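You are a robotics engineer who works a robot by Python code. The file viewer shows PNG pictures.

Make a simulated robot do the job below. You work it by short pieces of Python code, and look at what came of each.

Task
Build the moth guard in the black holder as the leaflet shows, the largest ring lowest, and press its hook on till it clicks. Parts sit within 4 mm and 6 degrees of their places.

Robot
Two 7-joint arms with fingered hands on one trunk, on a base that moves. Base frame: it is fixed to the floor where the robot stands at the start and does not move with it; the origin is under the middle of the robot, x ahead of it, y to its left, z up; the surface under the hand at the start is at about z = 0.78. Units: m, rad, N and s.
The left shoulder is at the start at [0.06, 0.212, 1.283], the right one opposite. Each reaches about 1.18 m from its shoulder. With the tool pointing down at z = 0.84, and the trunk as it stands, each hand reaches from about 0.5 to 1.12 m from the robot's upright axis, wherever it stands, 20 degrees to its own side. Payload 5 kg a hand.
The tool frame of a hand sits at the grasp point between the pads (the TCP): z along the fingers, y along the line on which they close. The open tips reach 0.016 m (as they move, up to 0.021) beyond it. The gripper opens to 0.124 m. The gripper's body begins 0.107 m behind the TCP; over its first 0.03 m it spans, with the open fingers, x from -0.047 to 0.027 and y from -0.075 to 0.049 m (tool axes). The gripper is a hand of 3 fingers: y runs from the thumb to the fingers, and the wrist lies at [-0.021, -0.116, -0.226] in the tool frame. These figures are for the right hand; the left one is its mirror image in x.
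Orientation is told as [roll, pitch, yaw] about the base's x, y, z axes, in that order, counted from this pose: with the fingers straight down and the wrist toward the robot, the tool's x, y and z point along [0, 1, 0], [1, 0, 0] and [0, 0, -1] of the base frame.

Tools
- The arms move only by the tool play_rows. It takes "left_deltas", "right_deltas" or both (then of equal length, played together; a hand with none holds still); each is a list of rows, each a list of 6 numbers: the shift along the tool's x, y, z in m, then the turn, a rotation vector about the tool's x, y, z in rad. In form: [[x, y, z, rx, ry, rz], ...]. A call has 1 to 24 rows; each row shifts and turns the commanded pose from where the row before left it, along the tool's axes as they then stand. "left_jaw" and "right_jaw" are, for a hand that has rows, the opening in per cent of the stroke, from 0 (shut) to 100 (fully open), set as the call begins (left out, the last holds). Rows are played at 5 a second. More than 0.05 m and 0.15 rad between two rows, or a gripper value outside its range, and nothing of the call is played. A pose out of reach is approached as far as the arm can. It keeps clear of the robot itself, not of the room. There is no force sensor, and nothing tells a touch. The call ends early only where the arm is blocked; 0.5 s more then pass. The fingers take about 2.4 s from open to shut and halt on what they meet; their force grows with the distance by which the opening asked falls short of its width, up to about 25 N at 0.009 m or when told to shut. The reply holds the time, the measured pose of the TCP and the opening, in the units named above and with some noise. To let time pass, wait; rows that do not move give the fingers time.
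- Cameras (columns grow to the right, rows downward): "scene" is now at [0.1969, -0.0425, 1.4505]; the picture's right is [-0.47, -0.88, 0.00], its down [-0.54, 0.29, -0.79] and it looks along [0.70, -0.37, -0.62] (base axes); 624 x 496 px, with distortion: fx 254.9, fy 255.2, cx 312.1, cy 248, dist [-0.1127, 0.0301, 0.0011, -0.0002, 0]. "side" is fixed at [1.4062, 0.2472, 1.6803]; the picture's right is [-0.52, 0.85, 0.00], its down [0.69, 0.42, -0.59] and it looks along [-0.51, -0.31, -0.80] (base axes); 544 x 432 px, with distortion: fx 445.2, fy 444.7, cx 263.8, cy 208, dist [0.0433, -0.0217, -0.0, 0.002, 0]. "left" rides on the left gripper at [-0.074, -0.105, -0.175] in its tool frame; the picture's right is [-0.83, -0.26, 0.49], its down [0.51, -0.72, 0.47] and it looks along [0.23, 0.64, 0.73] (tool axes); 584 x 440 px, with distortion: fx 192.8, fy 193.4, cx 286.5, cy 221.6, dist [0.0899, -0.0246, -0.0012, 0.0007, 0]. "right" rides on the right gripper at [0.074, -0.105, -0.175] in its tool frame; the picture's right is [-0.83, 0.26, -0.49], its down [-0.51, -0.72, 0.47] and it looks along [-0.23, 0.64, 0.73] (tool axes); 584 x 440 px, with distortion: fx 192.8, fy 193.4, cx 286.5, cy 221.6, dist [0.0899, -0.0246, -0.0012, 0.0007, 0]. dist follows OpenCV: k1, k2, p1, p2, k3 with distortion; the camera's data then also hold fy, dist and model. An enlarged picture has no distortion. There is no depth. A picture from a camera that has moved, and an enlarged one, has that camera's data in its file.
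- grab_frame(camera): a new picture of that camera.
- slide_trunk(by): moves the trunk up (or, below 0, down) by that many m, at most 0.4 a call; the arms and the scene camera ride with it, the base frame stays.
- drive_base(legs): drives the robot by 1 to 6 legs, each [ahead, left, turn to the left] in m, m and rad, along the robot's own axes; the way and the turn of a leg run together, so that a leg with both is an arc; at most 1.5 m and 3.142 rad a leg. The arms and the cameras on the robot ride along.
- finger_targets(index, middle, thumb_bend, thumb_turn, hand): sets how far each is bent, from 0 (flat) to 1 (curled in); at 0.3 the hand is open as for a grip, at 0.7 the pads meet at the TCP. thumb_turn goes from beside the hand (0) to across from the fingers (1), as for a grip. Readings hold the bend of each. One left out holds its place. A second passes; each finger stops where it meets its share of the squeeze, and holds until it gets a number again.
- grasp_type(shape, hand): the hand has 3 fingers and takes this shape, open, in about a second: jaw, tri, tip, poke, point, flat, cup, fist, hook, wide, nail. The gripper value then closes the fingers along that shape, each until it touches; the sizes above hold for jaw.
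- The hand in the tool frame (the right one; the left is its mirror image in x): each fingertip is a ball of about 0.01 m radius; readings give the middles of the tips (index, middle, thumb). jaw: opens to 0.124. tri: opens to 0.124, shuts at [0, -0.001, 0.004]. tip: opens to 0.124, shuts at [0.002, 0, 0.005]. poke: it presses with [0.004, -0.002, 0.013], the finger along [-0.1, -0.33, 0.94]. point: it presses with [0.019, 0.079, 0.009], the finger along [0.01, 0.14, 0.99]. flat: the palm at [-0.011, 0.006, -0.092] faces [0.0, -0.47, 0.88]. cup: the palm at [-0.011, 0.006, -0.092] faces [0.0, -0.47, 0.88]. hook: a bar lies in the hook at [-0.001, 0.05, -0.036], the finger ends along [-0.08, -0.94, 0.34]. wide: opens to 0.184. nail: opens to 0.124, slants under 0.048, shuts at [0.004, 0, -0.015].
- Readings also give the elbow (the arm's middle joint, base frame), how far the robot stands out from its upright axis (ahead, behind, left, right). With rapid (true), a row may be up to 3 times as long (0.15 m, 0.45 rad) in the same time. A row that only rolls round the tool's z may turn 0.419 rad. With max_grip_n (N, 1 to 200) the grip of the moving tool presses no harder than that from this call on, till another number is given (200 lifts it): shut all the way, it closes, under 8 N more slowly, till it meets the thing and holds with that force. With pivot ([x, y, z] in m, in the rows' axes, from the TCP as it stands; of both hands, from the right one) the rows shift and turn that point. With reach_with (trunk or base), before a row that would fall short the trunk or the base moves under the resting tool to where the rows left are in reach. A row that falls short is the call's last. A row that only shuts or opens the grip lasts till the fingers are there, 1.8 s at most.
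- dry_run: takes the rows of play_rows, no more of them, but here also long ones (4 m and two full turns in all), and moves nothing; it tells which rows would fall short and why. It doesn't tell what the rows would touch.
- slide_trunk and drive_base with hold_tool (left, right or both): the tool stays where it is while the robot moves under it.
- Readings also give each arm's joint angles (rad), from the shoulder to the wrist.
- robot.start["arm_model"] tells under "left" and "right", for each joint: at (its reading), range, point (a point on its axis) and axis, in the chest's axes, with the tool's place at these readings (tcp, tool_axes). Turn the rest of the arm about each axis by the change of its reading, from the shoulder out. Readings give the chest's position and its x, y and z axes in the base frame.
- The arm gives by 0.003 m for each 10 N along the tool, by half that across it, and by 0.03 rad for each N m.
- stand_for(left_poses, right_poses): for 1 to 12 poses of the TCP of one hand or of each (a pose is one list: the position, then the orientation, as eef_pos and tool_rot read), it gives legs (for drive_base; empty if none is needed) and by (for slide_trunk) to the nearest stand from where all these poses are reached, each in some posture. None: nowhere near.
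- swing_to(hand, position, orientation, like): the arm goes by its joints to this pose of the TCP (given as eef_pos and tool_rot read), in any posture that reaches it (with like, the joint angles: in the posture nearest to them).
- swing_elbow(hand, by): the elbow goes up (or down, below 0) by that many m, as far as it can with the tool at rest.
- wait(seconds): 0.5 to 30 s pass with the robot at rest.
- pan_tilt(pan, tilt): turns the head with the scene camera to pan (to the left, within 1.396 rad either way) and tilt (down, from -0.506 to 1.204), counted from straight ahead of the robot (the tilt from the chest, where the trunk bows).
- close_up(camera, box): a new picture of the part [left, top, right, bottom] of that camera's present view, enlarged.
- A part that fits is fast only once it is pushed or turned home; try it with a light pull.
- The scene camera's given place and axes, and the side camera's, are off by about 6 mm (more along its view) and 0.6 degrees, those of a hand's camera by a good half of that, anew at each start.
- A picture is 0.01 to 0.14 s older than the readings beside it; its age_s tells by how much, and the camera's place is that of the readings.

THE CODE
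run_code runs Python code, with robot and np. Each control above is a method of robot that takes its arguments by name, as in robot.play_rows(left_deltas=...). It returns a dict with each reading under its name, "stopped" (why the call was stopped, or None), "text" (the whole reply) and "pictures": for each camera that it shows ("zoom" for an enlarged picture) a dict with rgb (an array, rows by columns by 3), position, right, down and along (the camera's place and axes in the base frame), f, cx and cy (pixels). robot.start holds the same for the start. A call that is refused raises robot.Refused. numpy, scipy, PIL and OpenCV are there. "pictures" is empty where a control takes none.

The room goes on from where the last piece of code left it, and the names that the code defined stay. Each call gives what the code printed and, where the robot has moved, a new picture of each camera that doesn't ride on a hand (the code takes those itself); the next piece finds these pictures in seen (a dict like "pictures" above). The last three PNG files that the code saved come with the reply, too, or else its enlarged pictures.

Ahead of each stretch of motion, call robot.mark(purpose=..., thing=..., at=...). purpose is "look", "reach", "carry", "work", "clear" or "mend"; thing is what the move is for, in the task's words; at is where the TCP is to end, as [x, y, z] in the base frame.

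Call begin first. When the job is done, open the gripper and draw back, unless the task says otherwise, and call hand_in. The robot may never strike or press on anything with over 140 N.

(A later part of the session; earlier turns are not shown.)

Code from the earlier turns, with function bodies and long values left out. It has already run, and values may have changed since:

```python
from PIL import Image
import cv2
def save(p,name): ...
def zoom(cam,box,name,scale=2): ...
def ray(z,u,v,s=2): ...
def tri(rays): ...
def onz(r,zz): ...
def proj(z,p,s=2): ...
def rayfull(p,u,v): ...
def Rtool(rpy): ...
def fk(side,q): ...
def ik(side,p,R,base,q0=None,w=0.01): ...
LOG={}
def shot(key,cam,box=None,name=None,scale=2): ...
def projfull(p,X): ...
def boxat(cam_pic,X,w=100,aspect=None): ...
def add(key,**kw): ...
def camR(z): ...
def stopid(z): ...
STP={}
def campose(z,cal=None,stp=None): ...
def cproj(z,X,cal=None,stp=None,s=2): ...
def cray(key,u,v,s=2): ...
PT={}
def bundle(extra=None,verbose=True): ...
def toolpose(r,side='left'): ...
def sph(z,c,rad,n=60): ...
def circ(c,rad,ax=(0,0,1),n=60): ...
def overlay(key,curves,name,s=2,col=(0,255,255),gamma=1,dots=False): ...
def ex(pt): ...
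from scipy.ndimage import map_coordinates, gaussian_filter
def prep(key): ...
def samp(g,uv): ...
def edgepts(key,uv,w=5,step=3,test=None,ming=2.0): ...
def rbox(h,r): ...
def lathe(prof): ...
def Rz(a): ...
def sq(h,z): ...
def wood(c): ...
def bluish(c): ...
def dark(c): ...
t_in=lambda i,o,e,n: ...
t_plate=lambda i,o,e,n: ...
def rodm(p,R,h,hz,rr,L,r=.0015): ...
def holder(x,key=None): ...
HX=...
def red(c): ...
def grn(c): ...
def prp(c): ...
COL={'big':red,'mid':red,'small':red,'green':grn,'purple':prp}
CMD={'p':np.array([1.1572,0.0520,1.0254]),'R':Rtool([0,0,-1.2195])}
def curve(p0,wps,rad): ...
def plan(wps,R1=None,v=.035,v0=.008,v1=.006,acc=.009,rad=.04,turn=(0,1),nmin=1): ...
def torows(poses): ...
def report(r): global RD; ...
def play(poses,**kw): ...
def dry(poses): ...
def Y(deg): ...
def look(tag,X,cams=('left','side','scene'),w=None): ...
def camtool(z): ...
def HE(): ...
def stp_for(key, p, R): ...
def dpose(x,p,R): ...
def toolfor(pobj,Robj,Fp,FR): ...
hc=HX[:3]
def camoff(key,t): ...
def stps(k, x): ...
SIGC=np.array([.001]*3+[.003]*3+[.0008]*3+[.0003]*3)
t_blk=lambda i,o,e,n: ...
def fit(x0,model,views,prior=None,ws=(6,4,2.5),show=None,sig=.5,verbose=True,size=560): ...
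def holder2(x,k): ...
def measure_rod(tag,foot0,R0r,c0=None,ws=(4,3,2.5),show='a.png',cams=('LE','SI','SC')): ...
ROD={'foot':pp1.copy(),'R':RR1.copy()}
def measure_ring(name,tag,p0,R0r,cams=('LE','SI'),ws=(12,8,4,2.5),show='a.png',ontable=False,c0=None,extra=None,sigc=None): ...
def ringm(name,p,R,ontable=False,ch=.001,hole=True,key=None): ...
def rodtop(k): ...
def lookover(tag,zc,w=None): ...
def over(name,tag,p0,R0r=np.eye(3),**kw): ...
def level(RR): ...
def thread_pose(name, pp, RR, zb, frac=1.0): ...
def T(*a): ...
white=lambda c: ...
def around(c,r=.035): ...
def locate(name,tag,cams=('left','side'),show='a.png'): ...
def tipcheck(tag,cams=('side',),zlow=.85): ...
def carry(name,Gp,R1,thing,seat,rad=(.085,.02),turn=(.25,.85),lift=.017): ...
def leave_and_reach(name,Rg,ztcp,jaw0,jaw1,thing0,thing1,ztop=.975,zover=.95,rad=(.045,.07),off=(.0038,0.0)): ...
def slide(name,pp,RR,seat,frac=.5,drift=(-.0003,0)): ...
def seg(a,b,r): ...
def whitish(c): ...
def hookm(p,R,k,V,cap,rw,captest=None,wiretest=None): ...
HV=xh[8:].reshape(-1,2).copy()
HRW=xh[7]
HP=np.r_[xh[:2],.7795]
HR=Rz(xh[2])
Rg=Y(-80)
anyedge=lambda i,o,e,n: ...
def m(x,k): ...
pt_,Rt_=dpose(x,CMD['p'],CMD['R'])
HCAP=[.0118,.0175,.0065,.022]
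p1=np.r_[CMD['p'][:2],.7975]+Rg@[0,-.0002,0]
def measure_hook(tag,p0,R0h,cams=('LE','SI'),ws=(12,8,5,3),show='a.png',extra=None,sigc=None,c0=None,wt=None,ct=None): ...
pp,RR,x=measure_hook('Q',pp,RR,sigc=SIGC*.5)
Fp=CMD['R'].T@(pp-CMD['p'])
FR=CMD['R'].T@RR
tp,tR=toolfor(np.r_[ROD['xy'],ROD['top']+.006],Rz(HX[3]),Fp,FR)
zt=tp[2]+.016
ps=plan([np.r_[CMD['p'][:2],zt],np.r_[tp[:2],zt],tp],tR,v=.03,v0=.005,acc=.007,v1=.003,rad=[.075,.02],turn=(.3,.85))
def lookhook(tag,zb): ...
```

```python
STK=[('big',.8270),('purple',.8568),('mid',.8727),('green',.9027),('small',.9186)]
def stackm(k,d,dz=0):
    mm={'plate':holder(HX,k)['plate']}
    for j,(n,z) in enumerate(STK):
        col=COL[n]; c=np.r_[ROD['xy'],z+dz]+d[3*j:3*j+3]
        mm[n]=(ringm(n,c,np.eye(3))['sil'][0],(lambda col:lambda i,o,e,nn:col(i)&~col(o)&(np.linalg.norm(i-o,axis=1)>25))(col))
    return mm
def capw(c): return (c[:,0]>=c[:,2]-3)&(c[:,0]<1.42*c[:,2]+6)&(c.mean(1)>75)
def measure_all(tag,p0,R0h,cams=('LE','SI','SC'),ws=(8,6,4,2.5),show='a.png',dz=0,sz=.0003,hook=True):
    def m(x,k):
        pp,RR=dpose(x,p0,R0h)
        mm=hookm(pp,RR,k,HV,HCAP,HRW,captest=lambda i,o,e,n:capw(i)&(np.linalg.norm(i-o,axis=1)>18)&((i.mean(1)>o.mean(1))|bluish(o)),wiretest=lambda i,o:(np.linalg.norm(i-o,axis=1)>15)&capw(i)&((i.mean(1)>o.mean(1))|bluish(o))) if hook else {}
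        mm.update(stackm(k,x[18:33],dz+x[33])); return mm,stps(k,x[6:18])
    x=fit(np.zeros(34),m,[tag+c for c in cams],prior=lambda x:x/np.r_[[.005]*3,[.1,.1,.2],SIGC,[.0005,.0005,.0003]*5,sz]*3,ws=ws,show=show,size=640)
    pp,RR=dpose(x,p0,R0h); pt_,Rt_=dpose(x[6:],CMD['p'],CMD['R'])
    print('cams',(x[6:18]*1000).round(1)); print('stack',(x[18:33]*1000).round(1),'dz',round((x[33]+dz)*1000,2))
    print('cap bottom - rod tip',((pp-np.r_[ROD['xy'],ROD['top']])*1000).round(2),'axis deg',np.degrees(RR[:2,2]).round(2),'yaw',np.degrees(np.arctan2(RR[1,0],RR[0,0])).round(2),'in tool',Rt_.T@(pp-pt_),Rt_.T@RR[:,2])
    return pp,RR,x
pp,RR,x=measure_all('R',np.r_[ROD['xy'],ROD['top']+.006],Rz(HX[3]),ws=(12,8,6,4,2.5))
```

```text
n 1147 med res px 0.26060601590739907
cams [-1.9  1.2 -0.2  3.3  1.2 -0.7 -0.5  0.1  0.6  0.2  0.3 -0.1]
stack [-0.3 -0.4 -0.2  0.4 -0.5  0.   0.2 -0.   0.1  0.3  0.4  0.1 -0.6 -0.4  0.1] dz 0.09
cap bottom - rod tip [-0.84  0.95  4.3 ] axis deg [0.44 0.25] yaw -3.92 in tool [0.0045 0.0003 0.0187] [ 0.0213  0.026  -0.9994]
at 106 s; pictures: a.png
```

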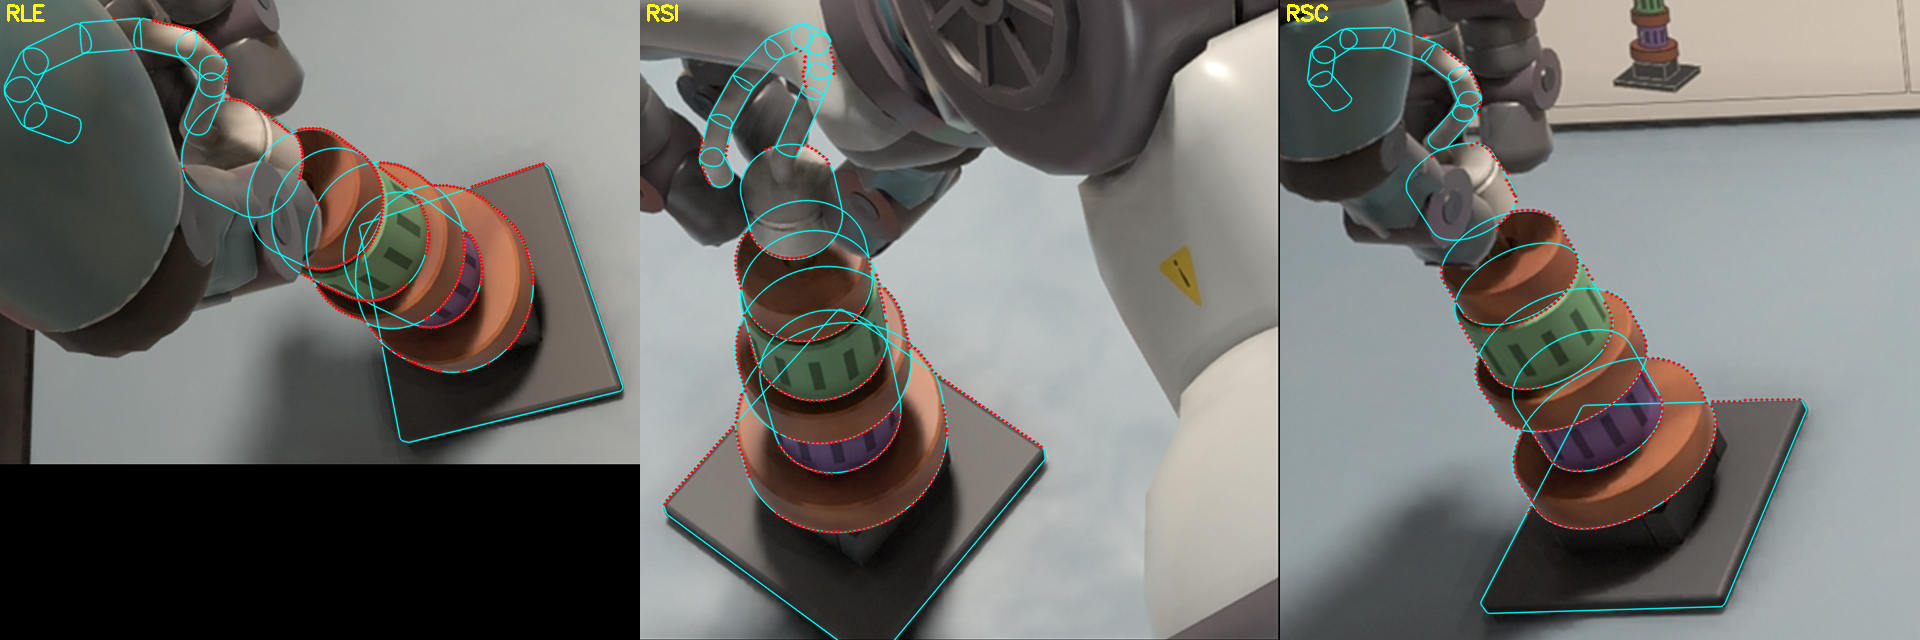

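```python
XR=x.copy()
Fp=CMD['R'].T@(pp-CMD['p']); FR=CMD['R'].T@RR
tp,tR=toolfor(np.r_[ROD['xy'],ROD['top']],Rz(HX[3]),Fp,FR)
play([(tp+[0,0,d],tR) for d in(.003,.0015,0,-.002,-.004,-.006)])
lookhook('S',.929)
pp,RR,x=measure_all('S',np.r_[ROD['xy'],ROD['top']-.006],Rz(HX[3]),ws=(10,7,4,2.5))
```

```text
t 107.5 stopped None ["left joints allow a turn about the tool's z of: [3.491, -2.269]"]
 cmd [ 1.111  -0.0856  0.9477] [  1.28  -1.68 -87.04]  read-cmd mm [-0.5  1.2 -0.7] deg [0.07 0.08 0.07]
 width 0.0141 tips [[-0.0084, 0.0145, 0.0044], [0.0155, 0.0151, 0.0049], [-0.0005, -0.0179, 0.003]] bend [0.68, 0.66, 0.65, 1.0] 
 q [1.229, 0.674, -0.796, 1.812, 0.714, -1.325, 0.501] elbow [1.2837, 0.4291, 1.0381] chest [0.7122, 0.5625, 1.291] relbow [0.47, 0.1581, 0.9191]
n 1151 med res px 0.2362968197094233
cams [-1.4  0.7  0.2 -0.6  1.7 -0.4 -0.5  0.1  0.7  0.1  0.3 -0.1]
stack [-0.4 -0.4 -0.3  0.4 -0.6  0.   0.2 -0.1  0.   0.3  0.3  0.1 -0.5 -0.5  0.2] dz 0.04
cap bottom - rod tip [ 0.23 -0.66 -5.5 ] axis deg [0.26 0.45] yaw -4.16 in tool [0.0043 0.0004 0.0185] [ 0.0255  0.0222 -0.9994]
at 108 s; pictures: scene, side, a.png
```

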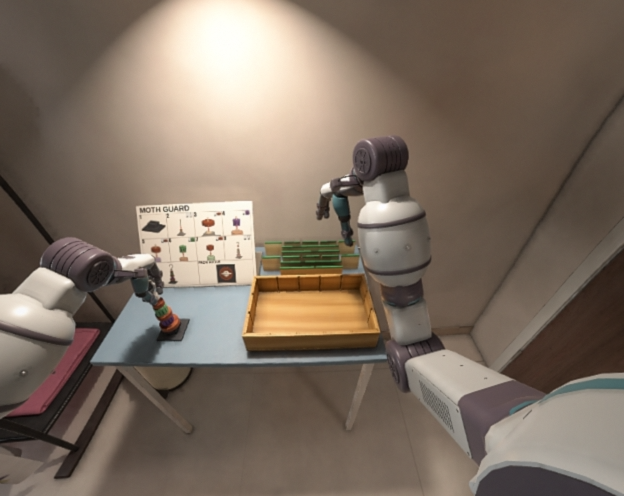

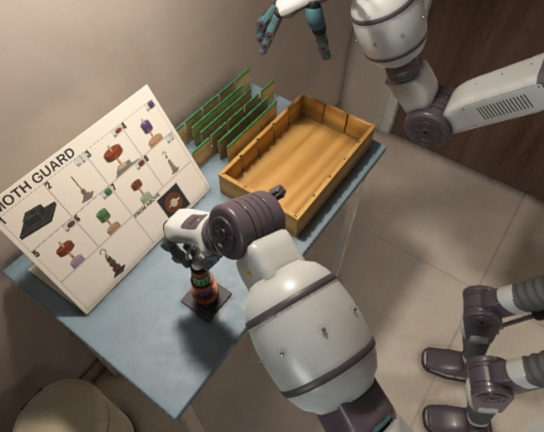

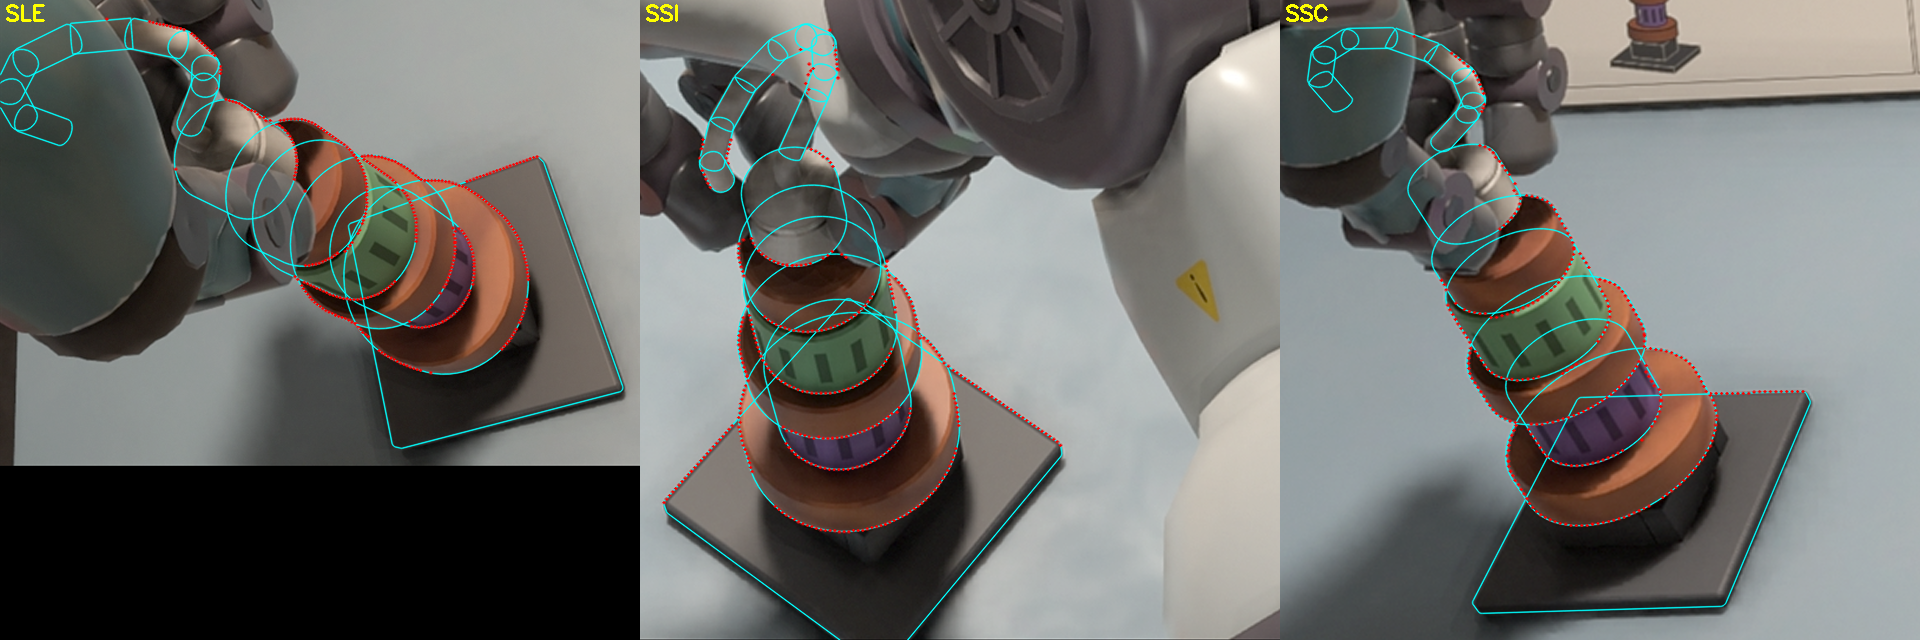

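```python
PS=CMD['p'].copy(); tR=CMD['R'].copy(); PS+=[-.0001,.0003,0]
robot.mark(purpose='work',thing='hook, pressed on till it clicks',at=(PS-[0,0,.014]).tolist())
play([(PS+[0,0,d],tR) for d in(-.002,-.004,-.006,-.008,-.0095,-.011)])
lookhook('T',.92)
pp,RR,x=measure_all('T',np.r_[ROD['xy'],ROD['top']-.014],Rz(HX[3]),ws=(12,8,6,4,2.5))
overlay('TzSC',[],'b.png',gamma=.7); overlay('TzLE',[],'c.png',gamma=.7);
```

```text
t 109.0 stopped None ["left joints allow a turn about the tool's z of: [3.491, -1.222]"]
 cmd [ 1.1109 -0.0853  0.9367] [  1.28  -1.68 -87.04]  read-cmd mm [0.4 1.3 2.9] deg [-0.22  0.07  0.07]
 width 0.0135 tips [[-0.0084, 0.0145, 0.0044], [0.0155, 0.0151, 0.0049], [-0.0005, -0.0179, 0.003]] bend [0.68, 0.66, 0.65, 1.0] 
 q [1.216, 0.674, -0.798, 1.808, 0.705, -1.311, 0.499] elbow [1.2847, 0.4322, 1.0355] chest [0.7131, 0.5633, 1.2922] relbow [0.47, 0.1581, 0.9191]
n 1157 med res px 0.23118510386046864
cams [-1.2  0.7  1.9 -2.1  1.7 -0.7 -0.6 -0.   0.5  0.1  0.2 -0.1]
stack [-0.4 -0.5 -0.3  0.4 -0.6 -0.1  0.3  0.   0.   0.4  0.5  0.1 -0.4 -0.1  0.1] dz -0.23
cap bottom - rod tip [  0.18   0.04 -13.43] axis deg [-0.29  0.16] yaw -4.56 in tool [0.0042 0.     0.0172] [ 0.0157  0.0283 -0.9995]
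at 109 s; pictures: scene, side, a.png, b.png, c.png
```

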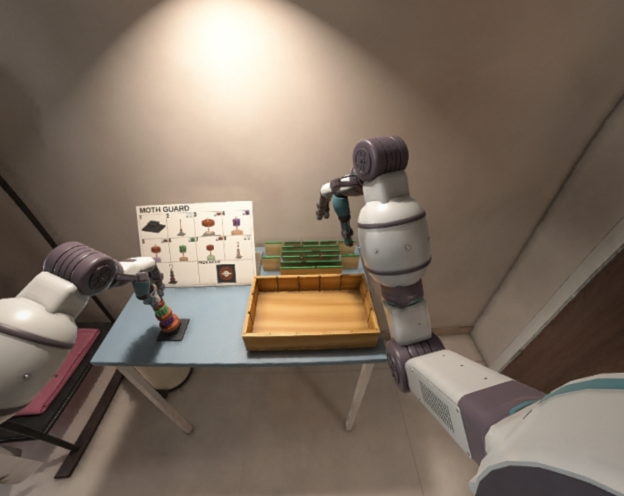

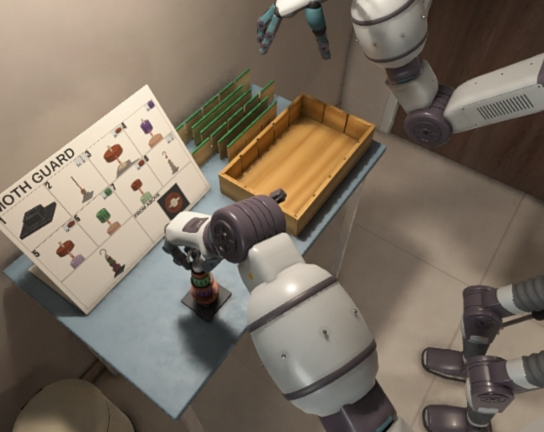

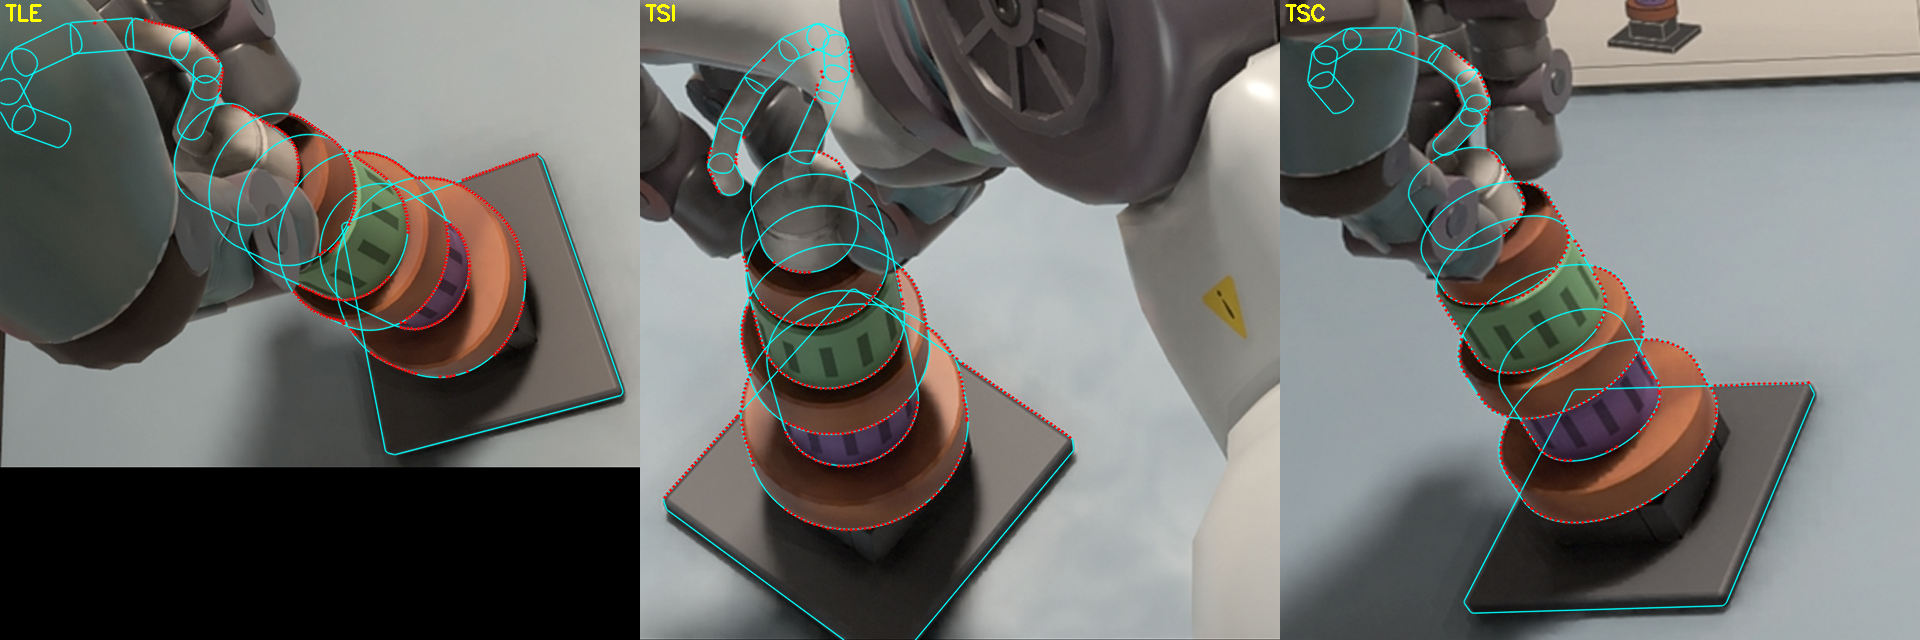

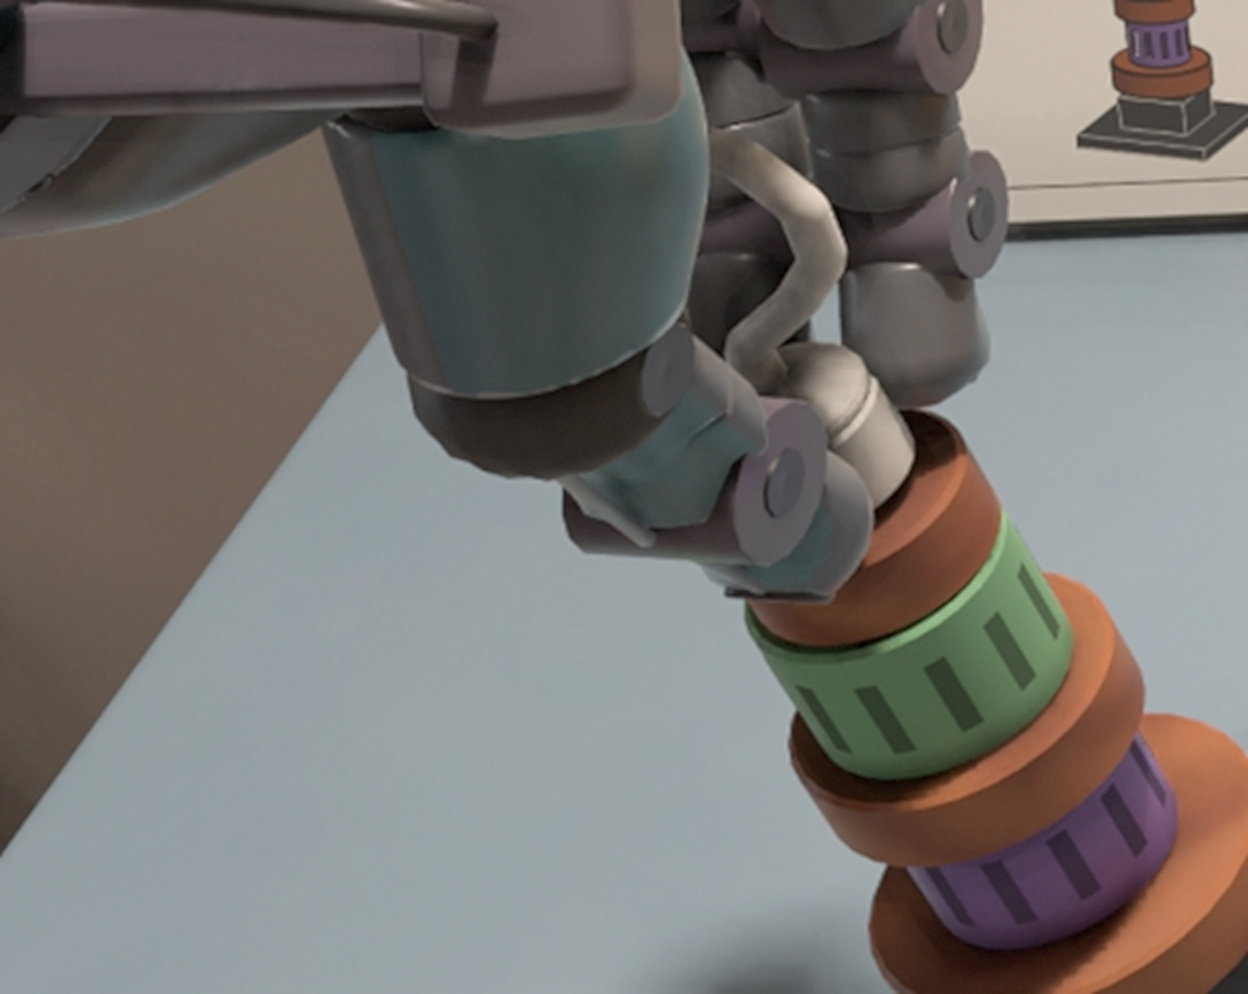

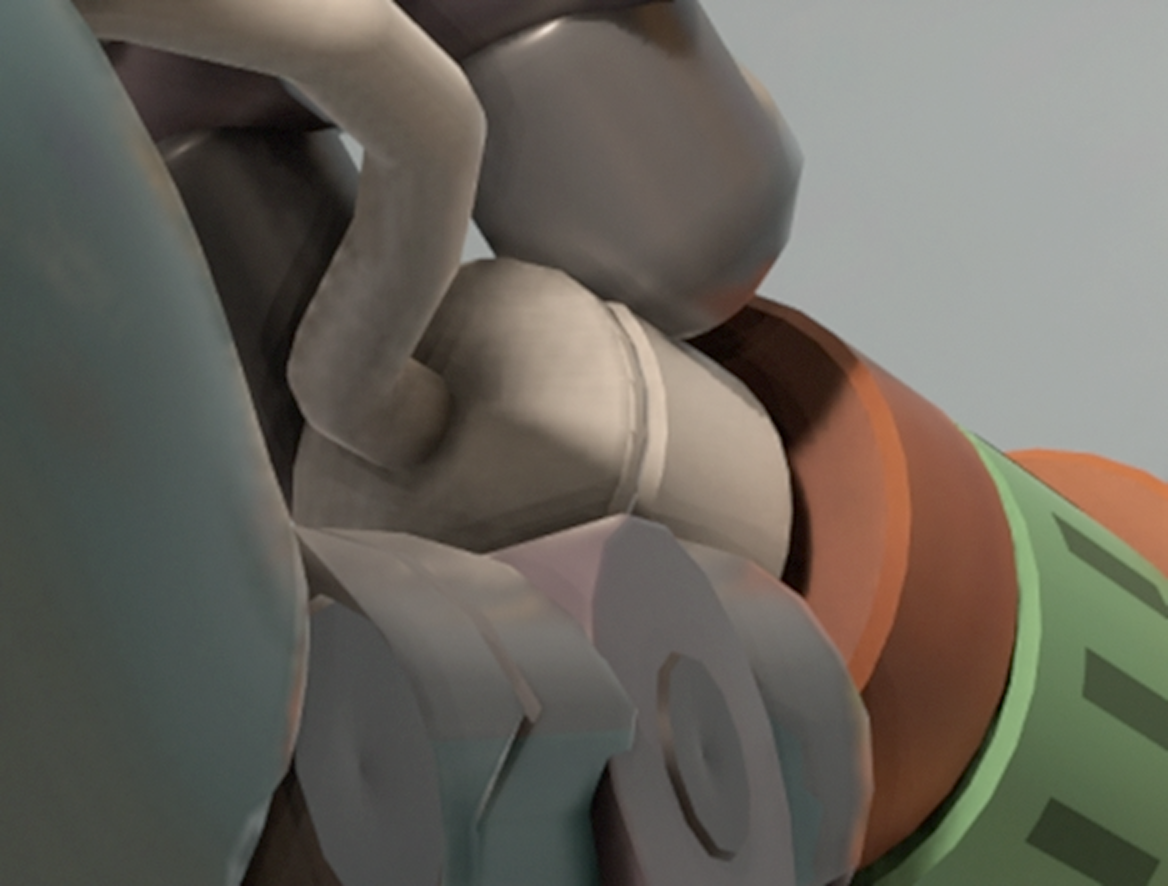

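```python
play([(PS+[0,0,d],tR) for d in(-.0125,-.014,-.015,-.015)])
lookhook('U',.92)
pp,RR,x=measure_all('U',np.r_[ROD['xy'],ROD['top']-.0145],Rz(HX[3]),ws=(12,8,6,4,2.5))
overlay('UzSC',[],'b.png',gamma=.7); overlay('UzLE',[],'c.png',gamma=.7);
```

```text
t 109.9 stopped None ["left joints allow a turn about the tool's z of: [3.491, -1.222]"]
 cmd [ 1.1109 -0.0853  0.9327] [  1.28  -1.68 -87.04]  read-cmd mm [0.9 3.  6.7] deg [-0.45  0.05  0.12]
 width 0.0136 tips [[-0.0084, 0.0145, 0.0044], [0.0155, 0.0151, 0.0049], [-0.0005, -0.0179, 0.003]] bend [0.68, 0.67, 0.65, 1.0] 
 q [1.215, 0.674, -0.798, 1.808, 0.702, -1.307, 0.499] elbow [1.2854, 0.4331, 1.035] chest [0.7122, 0.5647, 1.2906] relbow [0.47, 0.1581, 0.9191]
n 1137 med res px 0.25357440484540916
cams [-1.3 -0.1  4.4 -4.2  2.5 -1.3 -0.5 -0.1  0.4  0.2  0.2 -0.1]
stack [-0.4 -0.6 -0.3  0.3 -0.8 -0.1  0.2 -0.2  0.   0.2  0.2  0.1 -0.7 -0.4  0.1] dz -0.2
cap bottom - rod tip [ -0.15  -0.03 -13.41] axis deg [-0.64 -0.15] yaw -5.22 in tool [ 0.004  -0.0008  0.0156] [ 0.0083  0.0354 -0.9993]
at 110 s; pictures: scene, side, a.png, b.png, c.png
```

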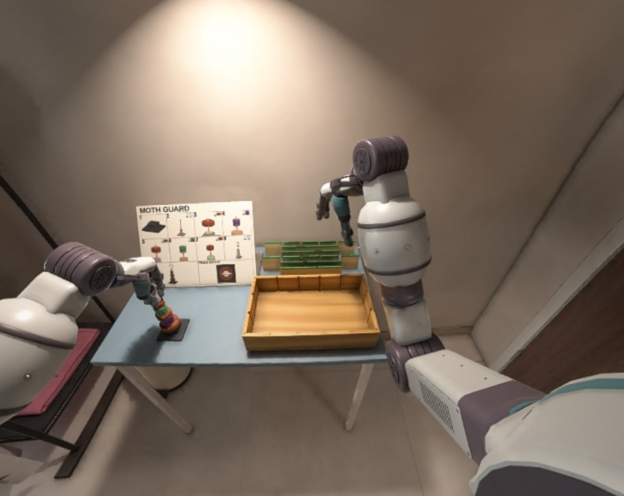

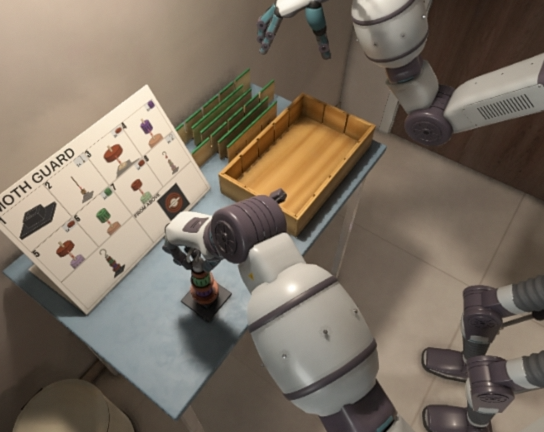

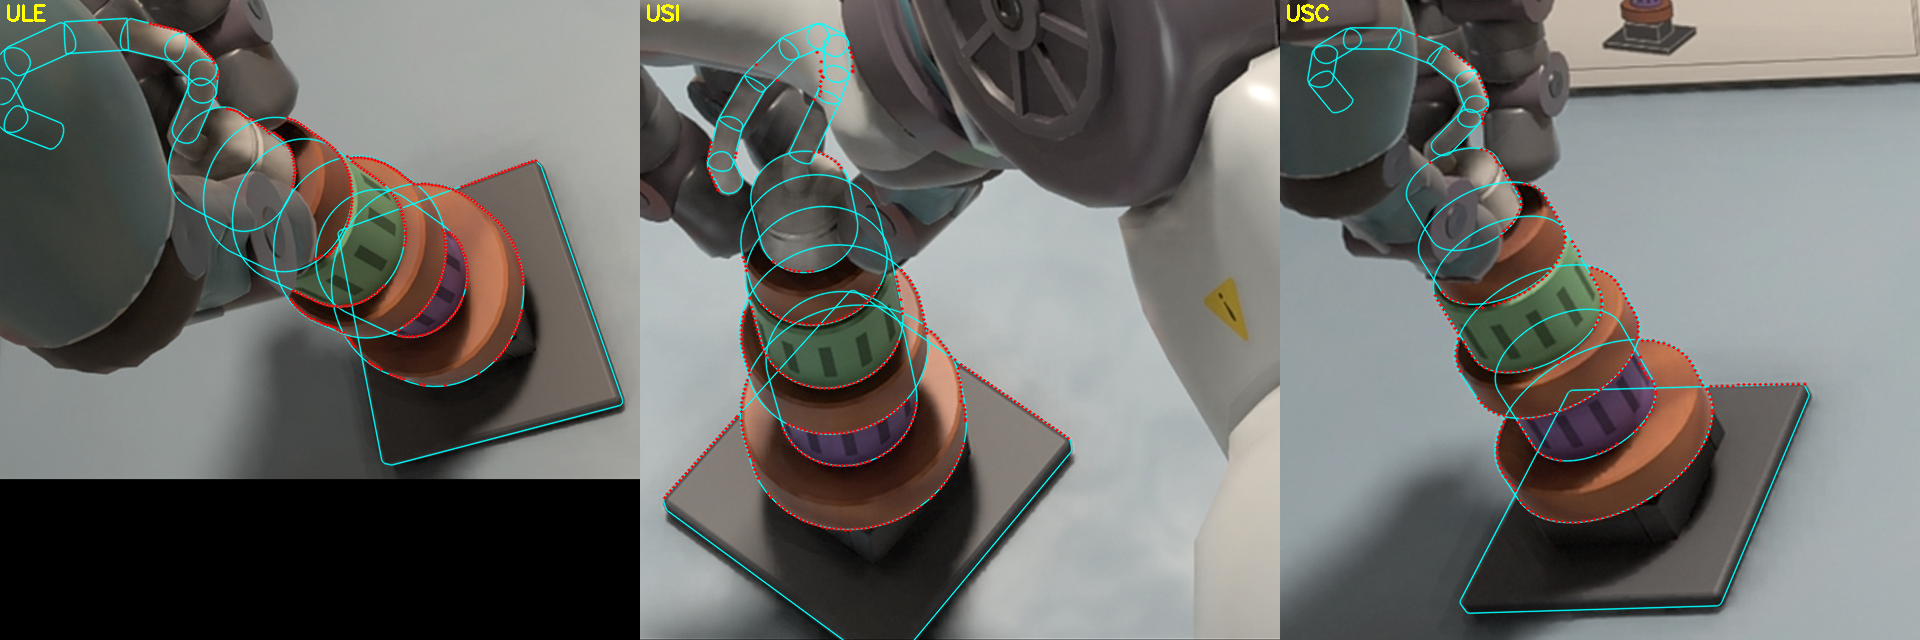

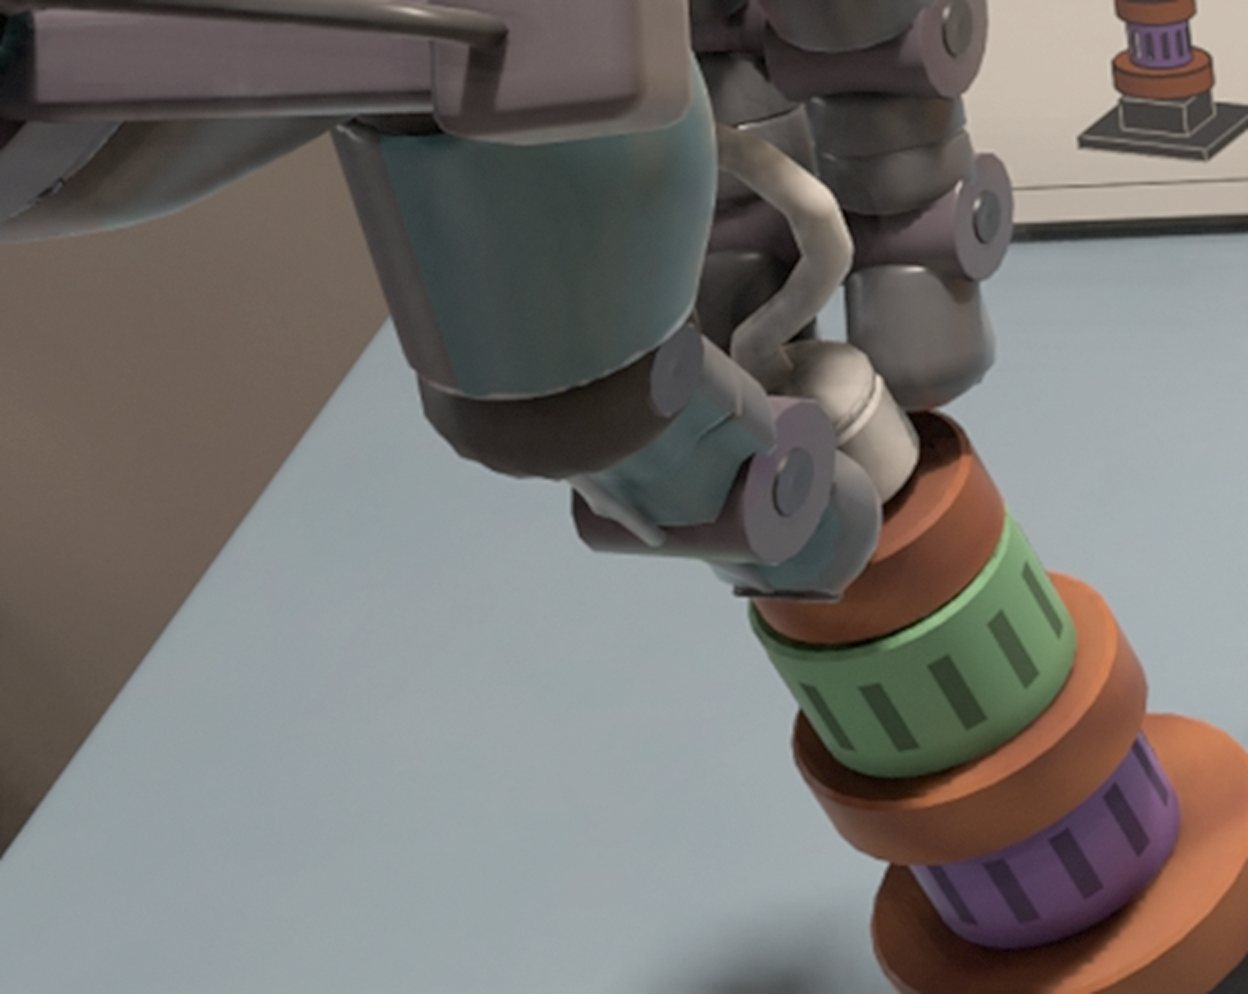

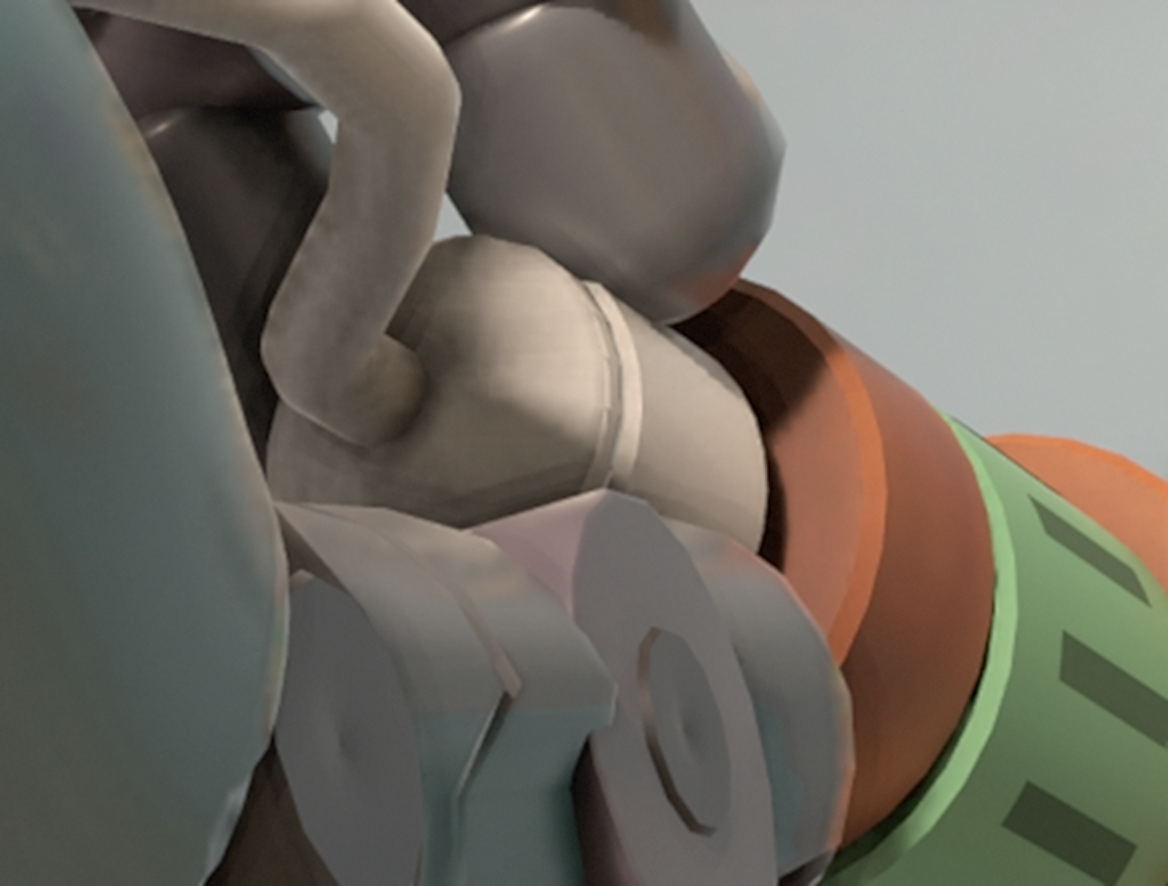

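```python
XU=x.copy()
A=np.array([PT[n] for n in('TL','TR','BR','BL')]); c=A.mean(0); U_,S_,Vt=np.linalg.svd(A-c); nL=Vt[2]
eu=(PT['TR']-PT['TL']+PT['BR']-PT['BL']); eu-=nL*(eu@nL); eu/=np.linalg.norm(eu); ev=np.cross(nL,eu); ev*=np.sign(ev[2])
print(eu,ev,nL,[(round((a-c)@eu,4),round((a-c)@ev,4)) for a in A])
o,d=cray('L1d',110,430); q=o+d*((c-o)@nL)/(d@nL); print(q,(q-c)@eu,(q-c)@ev)
shot('UL','left',boxat(LOG['ULEf'],[q+ev*.04,q-ev*.04],60),'a.png'); STP.update(stp_for('UL',*dpose(x[6:12],CMD['p'],CMD['R'])))
shot('US','scene',boxat(LOG['USCf'],[q+ev*.04,q-ev*.04],60)); shot('UD','side',boxat(LOG['USIf'],[q+ev*.04,q-ev*.04],60))
def rectify(key,q,w=.05,h=.09,res=.0001):
    uu,vv=np.meshgrid(np.arange(-w/2,w/2,res),np.arange(h/2,-h/2,-res)); X=q+uu[...,None]*eu+vv[...,None]*ev
    uv=cproj(LOG[key],X.reshape(-1,3),s=1).reshape(*uu.shape,2).astype(np.float32)
    return cv2.remap(np.array(LOG[key]['rgb']),uv[...,0],uv[...,1],cv2.INTER_CUBIC)
Image.fromarray(np.hstack([rectify(k,q+ev*.005) for k in('UL','UD','US')])).save('b.png')
```

```text
[-0.9983  0.0586  0.0041] [-0.0258 -0.4999  0.8657] [-0.0527 -0.8641 -0.5006] [(np.float64(-0.0338), np.float64(0.0341)), (np.float64(0.0342), np.float64(0.0337)), (np.float64(0.034), np.float64(-0.0337)), (np.float64(-0.0344), np.float64(-0.0341))]
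[ 1.1675 -0.2935  0.8225] -0.20156030341592746 -0.001175600967778947
at 110 s; pictures: a.png, b.png
```

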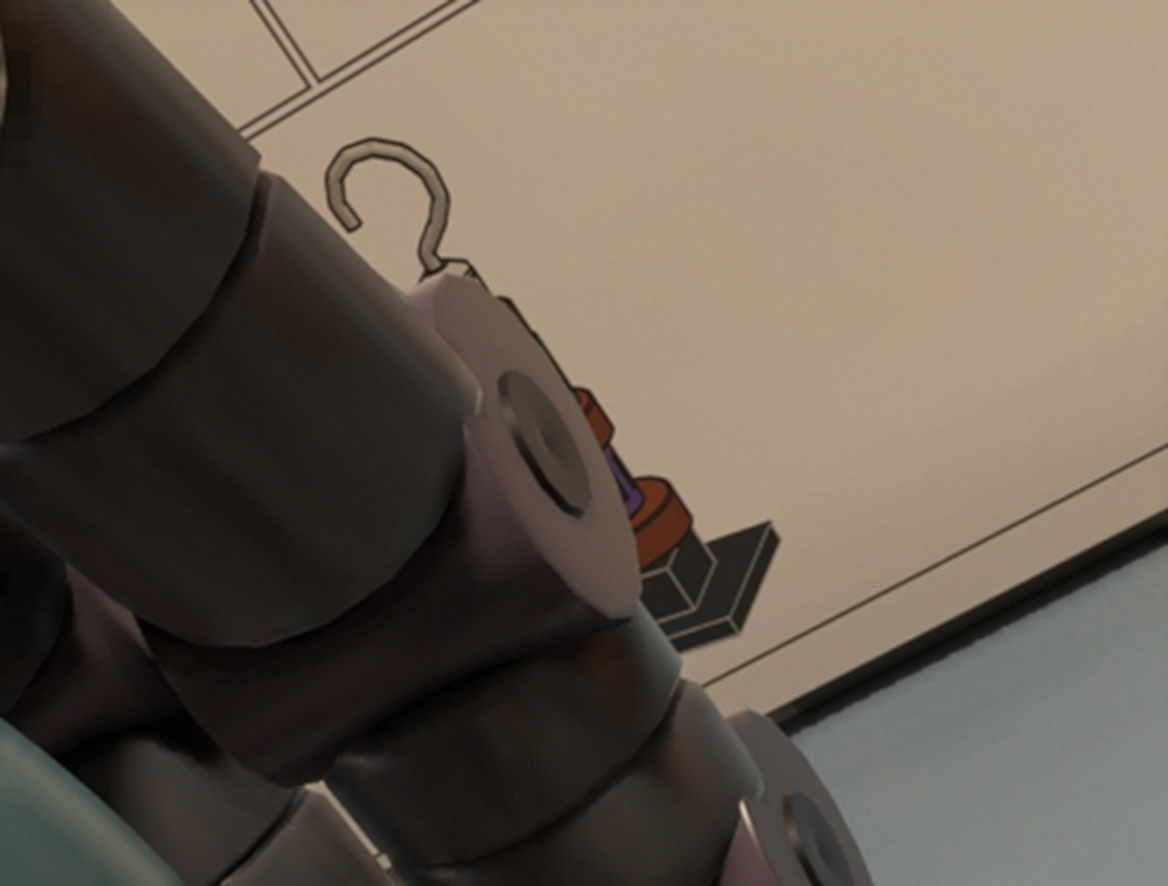

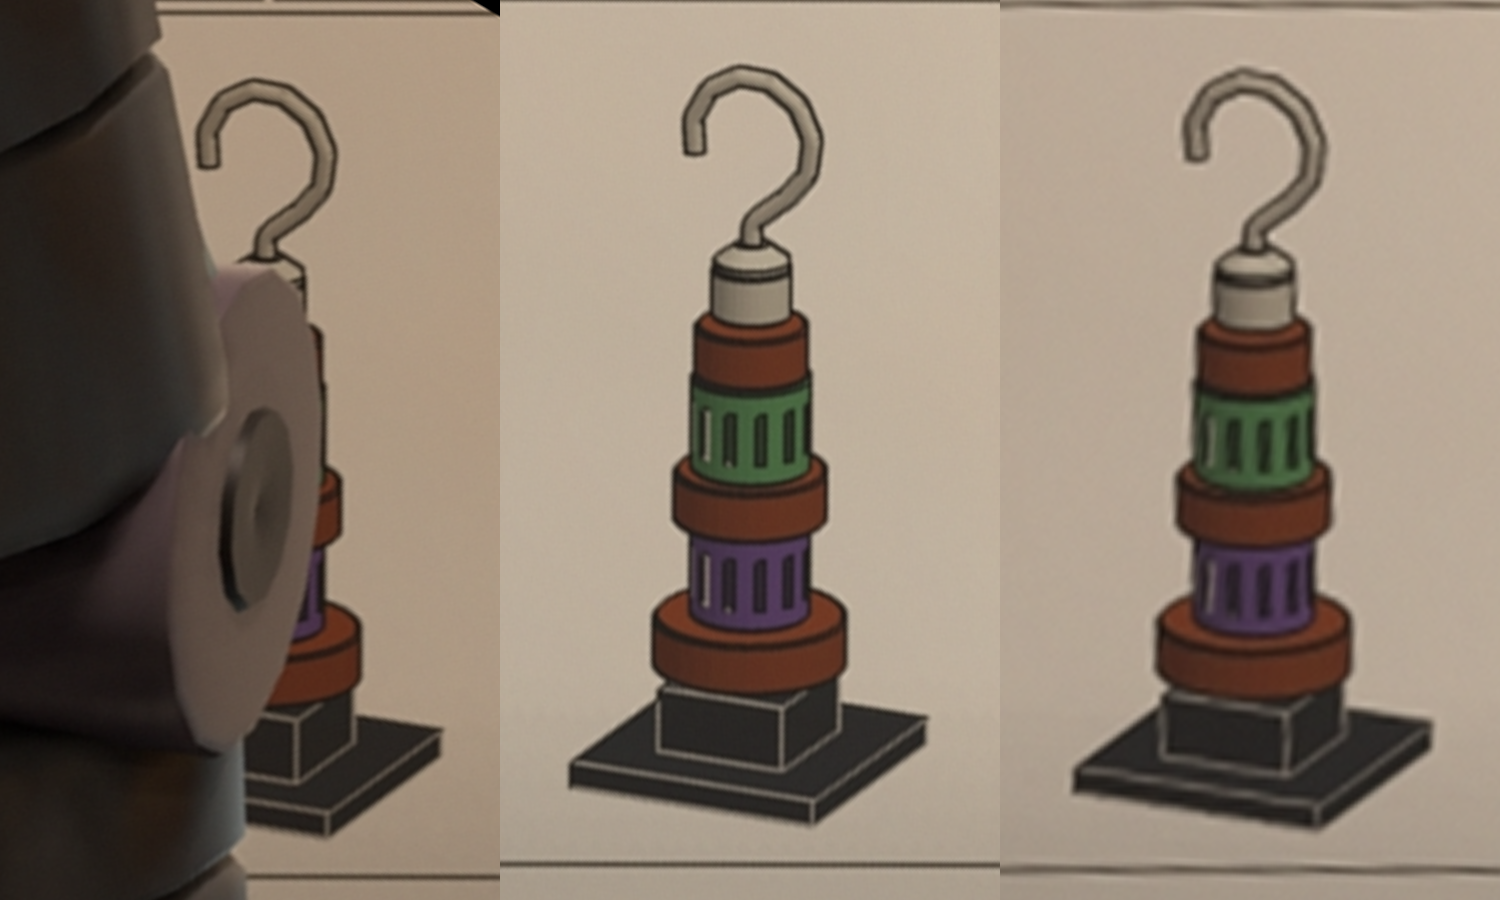

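```python
im=rectify('UD',q+ev*.005,res=.00005)
g=im.astype(float).mean(2); cx=503
prof=g[:,cx-6:cx+7].mean(1)
from scipy.signal import find_peaks
pk,_=find_peaks(-gaussian_filter(prof,1),prominence=6); print(pk)
big_=cv2.resize(im[420:860,330:680],None,fx=2,fy=2,interpolation=cv2.INTER_CUBIC)
for p_ in pk:
    if 420<p_<860: cv2.line(big_,(340,int((p_-420)*2)),(352,int((p_-420)*2)),(0,255,255),1); cv2.putText(big_,str(p_),(620,int((p_-420)*2)),0,.5,(0,0,255),1)
o2=im.copy()
for p_ in pk: cv2.line(o2,(cx-6,int(p_)),(cx+6,int(p_)),(0,255,255),1); cv2.putText(o2,str(p_),(760,int(p_)),0,.6,(0,0,255),1)
Image.fromarray(big_).save('a.png'); Image.fromarray(o2[100:1700,100:900]).save('b.png')
```

```text
[ 136  175  422  494  517  544  560  654  685  780  928  972  991 1083 1216 1262 1294 1390 1419 1546 1595 1728]
at 110 s; pictures: a.png, b.png
```

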